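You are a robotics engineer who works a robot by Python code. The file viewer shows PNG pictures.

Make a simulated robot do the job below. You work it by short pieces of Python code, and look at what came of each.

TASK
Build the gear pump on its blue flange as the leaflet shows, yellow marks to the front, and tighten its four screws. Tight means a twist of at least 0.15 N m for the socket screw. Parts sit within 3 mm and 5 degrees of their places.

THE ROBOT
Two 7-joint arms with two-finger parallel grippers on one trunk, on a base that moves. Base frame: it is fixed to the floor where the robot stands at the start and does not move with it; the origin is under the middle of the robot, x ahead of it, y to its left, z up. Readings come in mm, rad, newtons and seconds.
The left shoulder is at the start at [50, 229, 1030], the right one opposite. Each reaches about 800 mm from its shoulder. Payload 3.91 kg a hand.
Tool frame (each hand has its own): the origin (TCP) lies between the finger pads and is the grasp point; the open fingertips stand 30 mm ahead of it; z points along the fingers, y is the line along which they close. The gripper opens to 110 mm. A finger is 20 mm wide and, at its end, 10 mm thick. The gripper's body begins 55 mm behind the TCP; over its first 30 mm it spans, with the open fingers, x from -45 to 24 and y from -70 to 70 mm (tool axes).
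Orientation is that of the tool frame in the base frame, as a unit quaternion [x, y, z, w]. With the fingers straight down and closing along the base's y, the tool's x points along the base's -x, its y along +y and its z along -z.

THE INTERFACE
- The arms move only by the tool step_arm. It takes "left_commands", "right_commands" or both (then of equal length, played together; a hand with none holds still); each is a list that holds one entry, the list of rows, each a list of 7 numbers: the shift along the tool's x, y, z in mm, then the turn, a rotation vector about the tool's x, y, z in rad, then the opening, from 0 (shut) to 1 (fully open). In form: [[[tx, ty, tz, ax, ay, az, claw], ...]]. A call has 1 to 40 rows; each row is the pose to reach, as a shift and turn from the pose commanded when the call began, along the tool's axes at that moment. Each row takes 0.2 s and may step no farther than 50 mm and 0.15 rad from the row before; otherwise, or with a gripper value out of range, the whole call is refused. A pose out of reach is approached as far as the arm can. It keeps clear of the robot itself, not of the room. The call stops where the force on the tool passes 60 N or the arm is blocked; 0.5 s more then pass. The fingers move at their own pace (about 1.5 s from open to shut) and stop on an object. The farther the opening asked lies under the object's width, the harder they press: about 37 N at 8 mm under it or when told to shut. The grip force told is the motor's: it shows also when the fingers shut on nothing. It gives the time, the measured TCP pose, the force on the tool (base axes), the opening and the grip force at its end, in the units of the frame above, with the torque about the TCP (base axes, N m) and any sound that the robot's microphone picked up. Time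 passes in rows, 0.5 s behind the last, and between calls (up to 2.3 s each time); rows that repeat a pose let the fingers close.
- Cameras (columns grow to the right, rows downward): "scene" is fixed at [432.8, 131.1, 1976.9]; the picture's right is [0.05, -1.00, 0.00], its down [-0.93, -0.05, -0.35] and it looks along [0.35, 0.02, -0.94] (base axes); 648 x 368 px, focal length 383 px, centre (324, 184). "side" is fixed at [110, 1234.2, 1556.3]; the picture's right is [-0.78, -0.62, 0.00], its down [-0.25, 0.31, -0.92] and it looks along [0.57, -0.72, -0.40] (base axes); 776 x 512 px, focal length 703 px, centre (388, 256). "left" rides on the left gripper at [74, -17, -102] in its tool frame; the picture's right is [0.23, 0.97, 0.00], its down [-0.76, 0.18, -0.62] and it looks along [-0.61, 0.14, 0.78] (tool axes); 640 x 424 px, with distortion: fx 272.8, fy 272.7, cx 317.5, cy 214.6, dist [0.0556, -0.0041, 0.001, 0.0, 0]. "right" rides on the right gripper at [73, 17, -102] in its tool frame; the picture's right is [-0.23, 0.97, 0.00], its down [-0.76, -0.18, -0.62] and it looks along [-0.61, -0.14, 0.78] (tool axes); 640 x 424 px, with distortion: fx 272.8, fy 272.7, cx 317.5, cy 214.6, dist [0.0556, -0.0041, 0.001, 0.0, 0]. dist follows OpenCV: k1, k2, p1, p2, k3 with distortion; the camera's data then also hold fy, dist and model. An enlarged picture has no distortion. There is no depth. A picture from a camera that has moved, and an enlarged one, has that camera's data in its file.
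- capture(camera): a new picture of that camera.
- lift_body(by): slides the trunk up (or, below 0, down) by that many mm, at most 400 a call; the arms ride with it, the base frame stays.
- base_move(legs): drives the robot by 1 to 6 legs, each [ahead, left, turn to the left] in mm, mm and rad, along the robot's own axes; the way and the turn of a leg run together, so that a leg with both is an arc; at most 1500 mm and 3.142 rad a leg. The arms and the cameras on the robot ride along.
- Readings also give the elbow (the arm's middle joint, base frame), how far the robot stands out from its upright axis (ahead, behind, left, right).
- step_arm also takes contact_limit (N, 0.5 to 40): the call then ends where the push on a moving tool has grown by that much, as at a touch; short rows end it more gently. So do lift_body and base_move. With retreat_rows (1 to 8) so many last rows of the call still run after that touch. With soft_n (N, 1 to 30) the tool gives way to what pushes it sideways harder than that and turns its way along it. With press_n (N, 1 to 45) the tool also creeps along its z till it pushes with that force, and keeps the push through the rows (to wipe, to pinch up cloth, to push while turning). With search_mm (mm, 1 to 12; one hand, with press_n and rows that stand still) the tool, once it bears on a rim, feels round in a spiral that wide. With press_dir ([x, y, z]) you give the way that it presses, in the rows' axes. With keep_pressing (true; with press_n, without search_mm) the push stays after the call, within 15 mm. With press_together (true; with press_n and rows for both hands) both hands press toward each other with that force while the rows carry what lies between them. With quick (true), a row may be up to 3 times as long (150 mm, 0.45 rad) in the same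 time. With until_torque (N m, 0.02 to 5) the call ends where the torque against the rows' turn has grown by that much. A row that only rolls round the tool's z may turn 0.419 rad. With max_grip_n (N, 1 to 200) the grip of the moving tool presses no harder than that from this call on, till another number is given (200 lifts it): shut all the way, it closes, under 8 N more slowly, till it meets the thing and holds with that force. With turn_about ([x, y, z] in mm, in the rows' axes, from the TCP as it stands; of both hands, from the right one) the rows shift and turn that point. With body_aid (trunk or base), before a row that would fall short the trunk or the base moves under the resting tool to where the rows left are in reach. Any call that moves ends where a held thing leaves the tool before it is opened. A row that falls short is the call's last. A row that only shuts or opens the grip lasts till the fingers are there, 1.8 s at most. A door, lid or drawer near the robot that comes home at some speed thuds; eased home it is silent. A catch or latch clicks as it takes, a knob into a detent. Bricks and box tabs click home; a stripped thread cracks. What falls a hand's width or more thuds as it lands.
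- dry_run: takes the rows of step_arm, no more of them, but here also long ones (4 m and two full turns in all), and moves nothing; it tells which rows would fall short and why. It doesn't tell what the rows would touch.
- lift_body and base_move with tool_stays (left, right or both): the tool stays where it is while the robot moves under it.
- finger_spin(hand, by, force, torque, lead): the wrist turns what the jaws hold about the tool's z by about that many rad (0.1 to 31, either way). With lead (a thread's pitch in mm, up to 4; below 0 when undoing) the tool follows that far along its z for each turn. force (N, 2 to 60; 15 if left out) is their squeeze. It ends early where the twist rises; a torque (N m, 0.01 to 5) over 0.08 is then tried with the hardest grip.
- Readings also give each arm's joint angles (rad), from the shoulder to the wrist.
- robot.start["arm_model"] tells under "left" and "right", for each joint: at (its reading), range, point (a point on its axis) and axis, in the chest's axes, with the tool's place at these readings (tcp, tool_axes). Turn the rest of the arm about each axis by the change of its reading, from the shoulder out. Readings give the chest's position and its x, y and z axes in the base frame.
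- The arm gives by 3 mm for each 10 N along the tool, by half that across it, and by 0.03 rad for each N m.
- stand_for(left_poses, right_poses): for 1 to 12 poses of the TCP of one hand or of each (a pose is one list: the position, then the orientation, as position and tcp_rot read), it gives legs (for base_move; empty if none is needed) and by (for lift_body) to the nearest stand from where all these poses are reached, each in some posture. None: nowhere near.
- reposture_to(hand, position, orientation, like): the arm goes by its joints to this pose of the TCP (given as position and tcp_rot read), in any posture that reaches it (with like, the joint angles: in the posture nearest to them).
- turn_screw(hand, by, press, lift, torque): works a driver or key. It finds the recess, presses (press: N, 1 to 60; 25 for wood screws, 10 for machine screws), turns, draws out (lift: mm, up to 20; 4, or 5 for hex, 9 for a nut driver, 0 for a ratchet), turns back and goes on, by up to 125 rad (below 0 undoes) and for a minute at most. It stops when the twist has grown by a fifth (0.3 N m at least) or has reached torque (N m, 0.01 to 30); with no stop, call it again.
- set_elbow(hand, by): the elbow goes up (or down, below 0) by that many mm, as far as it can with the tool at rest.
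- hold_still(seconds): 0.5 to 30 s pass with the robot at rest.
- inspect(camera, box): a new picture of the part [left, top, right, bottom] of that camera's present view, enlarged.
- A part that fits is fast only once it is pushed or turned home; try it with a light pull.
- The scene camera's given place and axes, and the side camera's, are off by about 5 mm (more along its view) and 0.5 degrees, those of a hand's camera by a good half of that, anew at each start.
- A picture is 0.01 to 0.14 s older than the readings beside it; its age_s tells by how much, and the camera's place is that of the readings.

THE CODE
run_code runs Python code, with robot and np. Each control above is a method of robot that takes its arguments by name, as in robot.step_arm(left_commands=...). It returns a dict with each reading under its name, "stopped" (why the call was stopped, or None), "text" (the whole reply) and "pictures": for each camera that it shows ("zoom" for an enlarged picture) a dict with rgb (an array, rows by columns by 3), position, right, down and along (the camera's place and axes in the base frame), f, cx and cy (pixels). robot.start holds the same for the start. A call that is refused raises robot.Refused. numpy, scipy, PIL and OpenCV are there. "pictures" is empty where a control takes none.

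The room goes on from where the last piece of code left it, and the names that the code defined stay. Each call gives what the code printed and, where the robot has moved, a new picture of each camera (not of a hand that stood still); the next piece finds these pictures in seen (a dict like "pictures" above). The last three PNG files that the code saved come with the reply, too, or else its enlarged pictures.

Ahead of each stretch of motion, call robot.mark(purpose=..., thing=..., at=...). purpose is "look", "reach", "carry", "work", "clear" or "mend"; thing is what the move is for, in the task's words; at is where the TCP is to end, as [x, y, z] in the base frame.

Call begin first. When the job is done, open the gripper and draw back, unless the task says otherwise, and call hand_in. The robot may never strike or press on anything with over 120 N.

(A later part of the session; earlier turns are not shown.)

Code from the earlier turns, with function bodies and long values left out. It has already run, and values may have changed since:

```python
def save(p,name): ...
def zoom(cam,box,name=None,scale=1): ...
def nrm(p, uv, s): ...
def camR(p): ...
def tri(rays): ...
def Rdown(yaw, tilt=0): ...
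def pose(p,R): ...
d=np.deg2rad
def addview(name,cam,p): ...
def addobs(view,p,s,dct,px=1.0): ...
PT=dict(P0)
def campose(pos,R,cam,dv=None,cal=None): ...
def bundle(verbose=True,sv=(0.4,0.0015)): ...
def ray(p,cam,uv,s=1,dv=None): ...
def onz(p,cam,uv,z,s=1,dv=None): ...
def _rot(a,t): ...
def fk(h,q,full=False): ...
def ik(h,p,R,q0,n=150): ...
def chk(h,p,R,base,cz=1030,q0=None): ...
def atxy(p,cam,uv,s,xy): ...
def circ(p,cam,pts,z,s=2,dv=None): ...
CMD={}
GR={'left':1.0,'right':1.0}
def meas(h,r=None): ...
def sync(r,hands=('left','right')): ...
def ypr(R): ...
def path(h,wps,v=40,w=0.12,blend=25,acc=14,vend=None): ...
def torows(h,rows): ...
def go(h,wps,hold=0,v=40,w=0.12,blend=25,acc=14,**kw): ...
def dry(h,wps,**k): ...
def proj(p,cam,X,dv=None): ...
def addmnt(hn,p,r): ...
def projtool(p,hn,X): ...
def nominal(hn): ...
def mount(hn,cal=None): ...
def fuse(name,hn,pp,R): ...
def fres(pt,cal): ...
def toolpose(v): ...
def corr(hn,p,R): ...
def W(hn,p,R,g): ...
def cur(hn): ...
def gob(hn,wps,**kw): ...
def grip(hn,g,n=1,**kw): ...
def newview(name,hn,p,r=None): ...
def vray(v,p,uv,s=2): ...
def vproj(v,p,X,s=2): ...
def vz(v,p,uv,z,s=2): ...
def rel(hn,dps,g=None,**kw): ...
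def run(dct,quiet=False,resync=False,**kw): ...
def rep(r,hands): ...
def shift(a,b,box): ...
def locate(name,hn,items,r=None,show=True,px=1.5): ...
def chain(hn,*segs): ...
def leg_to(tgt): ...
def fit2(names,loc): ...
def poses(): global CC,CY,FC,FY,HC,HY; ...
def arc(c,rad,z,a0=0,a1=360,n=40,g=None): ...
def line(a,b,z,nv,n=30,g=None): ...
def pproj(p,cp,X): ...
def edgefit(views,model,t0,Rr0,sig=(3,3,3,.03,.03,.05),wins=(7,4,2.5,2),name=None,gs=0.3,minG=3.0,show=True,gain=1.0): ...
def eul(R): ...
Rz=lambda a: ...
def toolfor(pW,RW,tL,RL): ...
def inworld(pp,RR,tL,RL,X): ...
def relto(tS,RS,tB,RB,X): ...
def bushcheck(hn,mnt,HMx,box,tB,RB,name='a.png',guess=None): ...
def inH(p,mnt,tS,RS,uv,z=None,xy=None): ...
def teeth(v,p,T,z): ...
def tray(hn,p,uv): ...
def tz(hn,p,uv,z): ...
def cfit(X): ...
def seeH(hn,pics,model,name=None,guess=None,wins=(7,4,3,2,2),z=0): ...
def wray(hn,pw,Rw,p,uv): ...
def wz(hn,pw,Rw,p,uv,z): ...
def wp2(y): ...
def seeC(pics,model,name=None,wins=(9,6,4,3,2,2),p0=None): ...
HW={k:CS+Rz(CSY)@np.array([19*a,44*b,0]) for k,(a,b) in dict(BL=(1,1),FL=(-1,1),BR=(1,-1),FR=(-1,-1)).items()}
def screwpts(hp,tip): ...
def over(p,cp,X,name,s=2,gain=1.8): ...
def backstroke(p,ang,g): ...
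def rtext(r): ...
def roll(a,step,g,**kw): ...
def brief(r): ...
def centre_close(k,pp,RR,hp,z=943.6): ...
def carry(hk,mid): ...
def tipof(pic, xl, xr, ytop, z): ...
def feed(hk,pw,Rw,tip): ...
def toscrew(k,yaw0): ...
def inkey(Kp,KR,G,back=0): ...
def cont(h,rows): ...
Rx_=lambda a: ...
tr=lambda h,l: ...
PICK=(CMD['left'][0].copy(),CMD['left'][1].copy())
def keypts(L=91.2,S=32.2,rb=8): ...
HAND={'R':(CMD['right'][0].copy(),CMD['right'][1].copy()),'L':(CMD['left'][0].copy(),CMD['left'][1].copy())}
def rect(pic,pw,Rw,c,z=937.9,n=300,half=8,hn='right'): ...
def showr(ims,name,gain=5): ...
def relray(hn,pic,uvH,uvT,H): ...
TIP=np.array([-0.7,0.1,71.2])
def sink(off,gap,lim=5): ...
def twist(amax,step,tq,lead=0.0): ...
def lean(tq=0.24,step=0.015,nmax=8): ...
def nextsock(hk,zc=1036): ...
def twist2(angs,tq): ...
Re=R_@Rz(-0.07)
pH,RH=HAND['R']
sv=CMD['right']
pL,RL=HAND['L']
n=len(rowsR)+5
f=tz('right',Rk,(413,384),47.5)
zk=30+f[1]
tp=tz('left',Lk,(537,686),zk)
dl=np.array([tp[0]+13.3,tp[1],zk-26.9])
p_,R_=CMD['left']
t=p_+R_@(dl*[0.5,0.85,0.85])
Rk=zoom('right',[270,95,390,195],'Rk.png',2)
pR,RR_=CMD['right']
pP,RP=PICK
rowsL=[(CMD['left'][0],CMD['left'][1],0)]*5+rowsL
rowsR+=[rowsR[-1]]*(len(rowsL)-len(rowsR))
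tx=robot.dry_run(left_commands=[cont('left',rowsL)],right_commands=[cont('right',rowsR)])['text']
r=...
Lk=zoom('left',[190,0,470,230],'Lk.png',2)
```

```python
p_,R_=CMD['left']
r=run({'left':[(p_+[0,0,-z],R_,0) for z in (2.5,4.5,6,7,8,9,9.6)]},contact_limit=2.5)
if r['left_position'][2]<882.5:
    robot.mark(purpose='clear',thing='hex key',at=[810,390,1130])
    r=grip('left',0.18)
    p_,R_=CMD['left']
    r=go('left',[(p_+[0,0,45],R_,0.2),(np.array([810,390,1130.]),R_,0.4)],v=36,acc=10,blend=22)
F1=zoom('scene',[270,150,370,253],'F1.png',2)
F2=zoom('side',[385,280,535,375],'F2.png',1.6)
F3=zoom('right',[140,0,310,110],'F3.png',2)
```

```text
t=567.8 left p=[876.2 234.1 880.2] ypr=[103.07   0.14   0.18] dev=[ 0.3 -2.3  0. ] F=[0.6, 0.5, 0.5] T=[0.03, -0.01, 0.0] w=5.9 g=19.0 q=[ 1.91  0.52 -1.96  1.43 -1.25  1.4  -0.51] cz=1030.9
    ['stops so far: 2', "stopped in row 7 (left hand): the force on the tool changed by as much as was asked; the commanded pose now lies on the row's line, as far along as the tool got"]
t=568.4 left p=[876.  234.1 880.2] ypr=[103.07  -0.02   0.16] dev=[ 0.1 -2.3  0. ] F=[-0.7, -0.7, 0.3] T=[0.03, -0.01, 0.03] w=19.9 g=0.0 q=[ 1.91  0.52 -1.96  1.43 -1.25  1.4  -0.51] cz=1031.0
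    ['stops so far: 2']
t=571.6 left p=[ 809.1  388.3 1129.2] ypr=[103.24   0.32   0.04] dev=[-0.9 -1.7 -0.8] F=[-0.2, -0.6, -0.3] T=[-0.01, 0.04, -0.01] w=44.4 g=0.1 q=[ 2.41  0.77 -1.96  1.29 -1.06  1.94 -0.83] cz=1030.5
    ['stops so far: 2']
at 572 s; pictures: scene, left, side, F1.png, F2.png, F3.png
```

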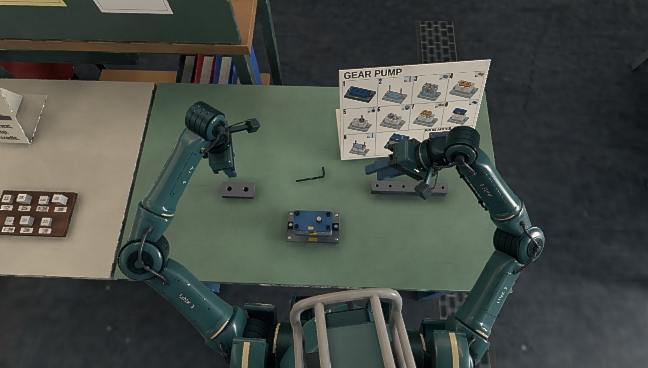

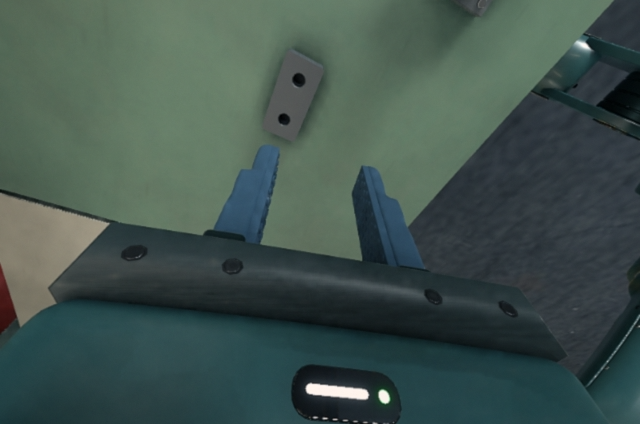

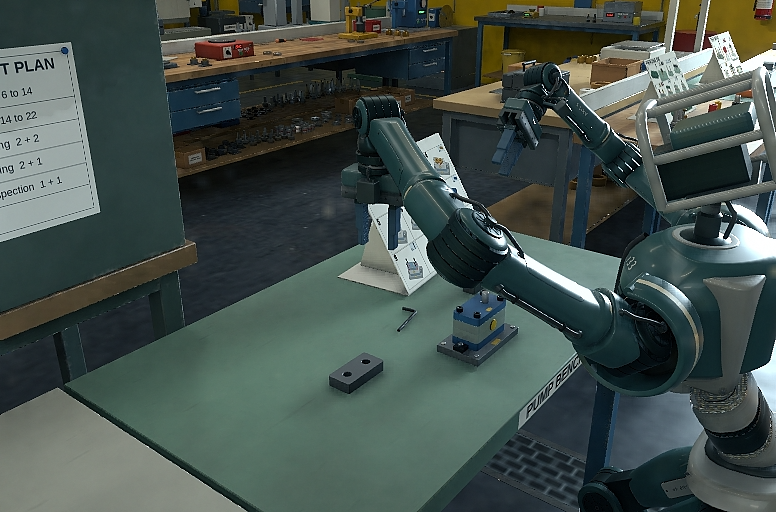

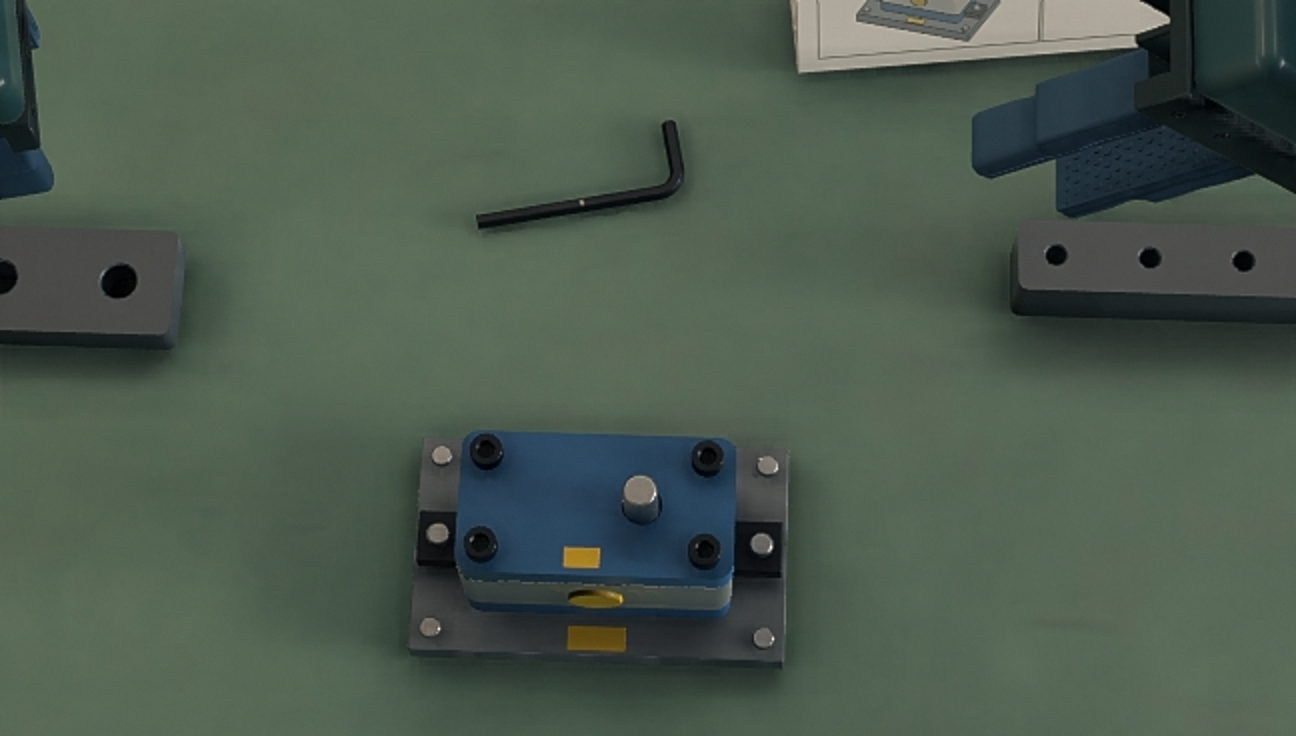

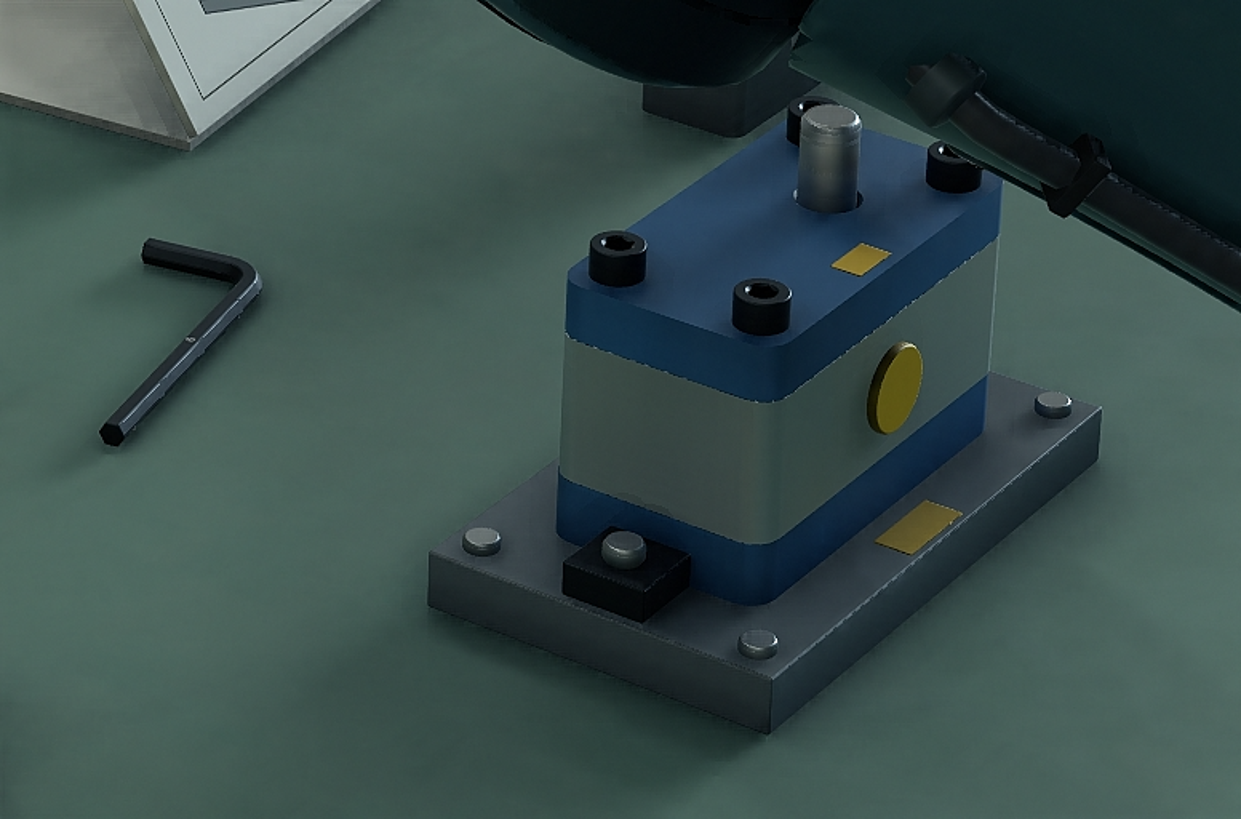

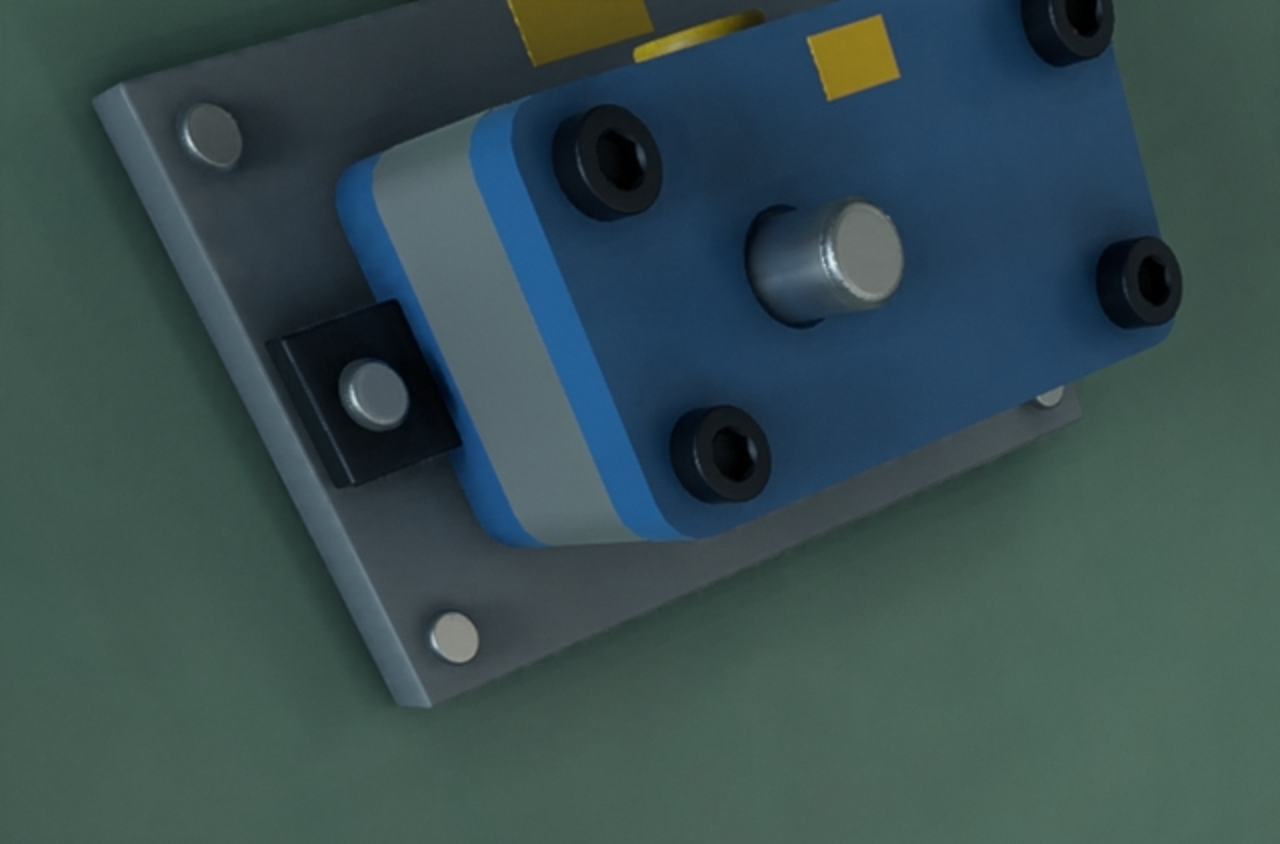

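```python
PT['HBR'][2]=938.4
pp,RR=locate('R17','right',[(F3,{'HFR':(622,161),'HBR':(733,455),'HBL':(1153,279)})])
ims=[]
for k in ('BL','FR','FL','BR'):
    q=((PT['H'+k]-pp)@RR);o,Rc=mount('right');c=(q-o)@Rc
    u,v=317.5+272.8*c[0]/c[2],214.6+272.7*c[1]/c[2]
    z=zoom('right',[int(u-25),max(0,int(v-20)),int(u+25),max(0,int(v-20))+36])
    ims.append(rect(z,pp,RR,HW[k],z=938.0))
showr(ims,'socks.png')
K1=zoom('scene',[280,155,340,192],'K1.png',2)
```

```text
R17 tool [ 781.53   18.43 1180.48] [ 0.23  0.05 44.92] dv [-0.06 -0.2  -0.13] [-0.03 -0.   -0.04] res px {'HFR': [-0.9, -0.5], 'HBR': [0.8, -0.9], 'HBL': [-0.1, 1.7]}
at 572 s; pictures: socks.png, K1.png
```

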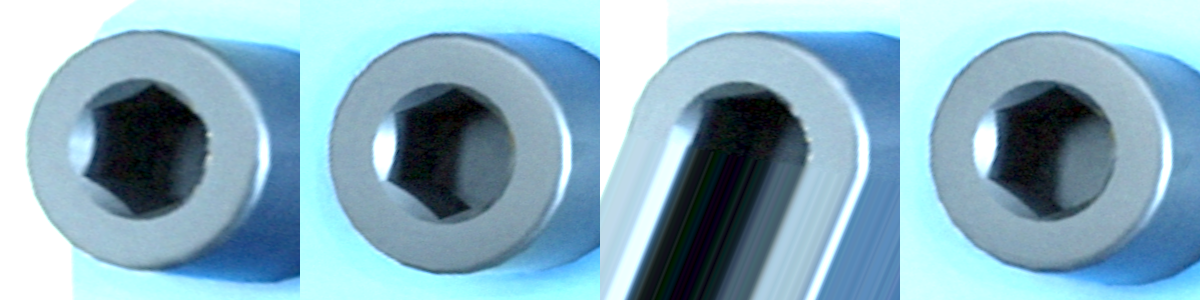

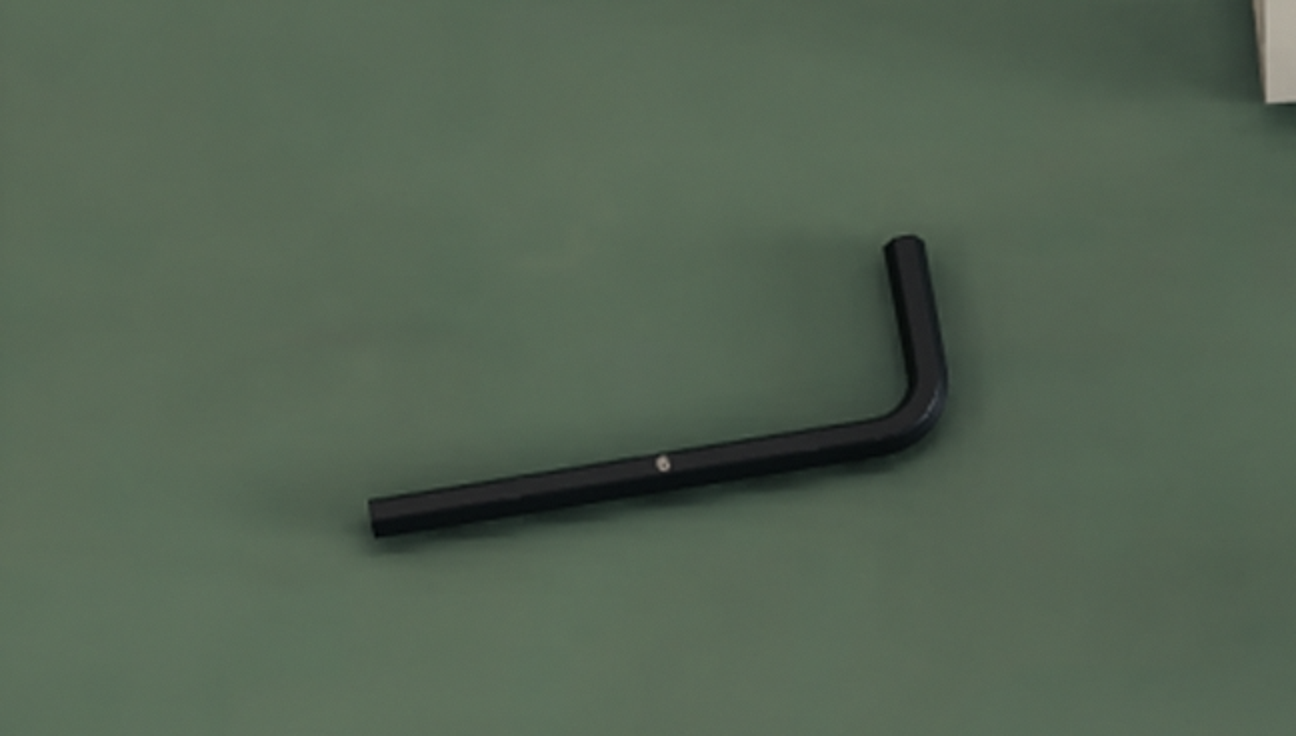

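Request:
hand_in()

```text
Handed in.
```

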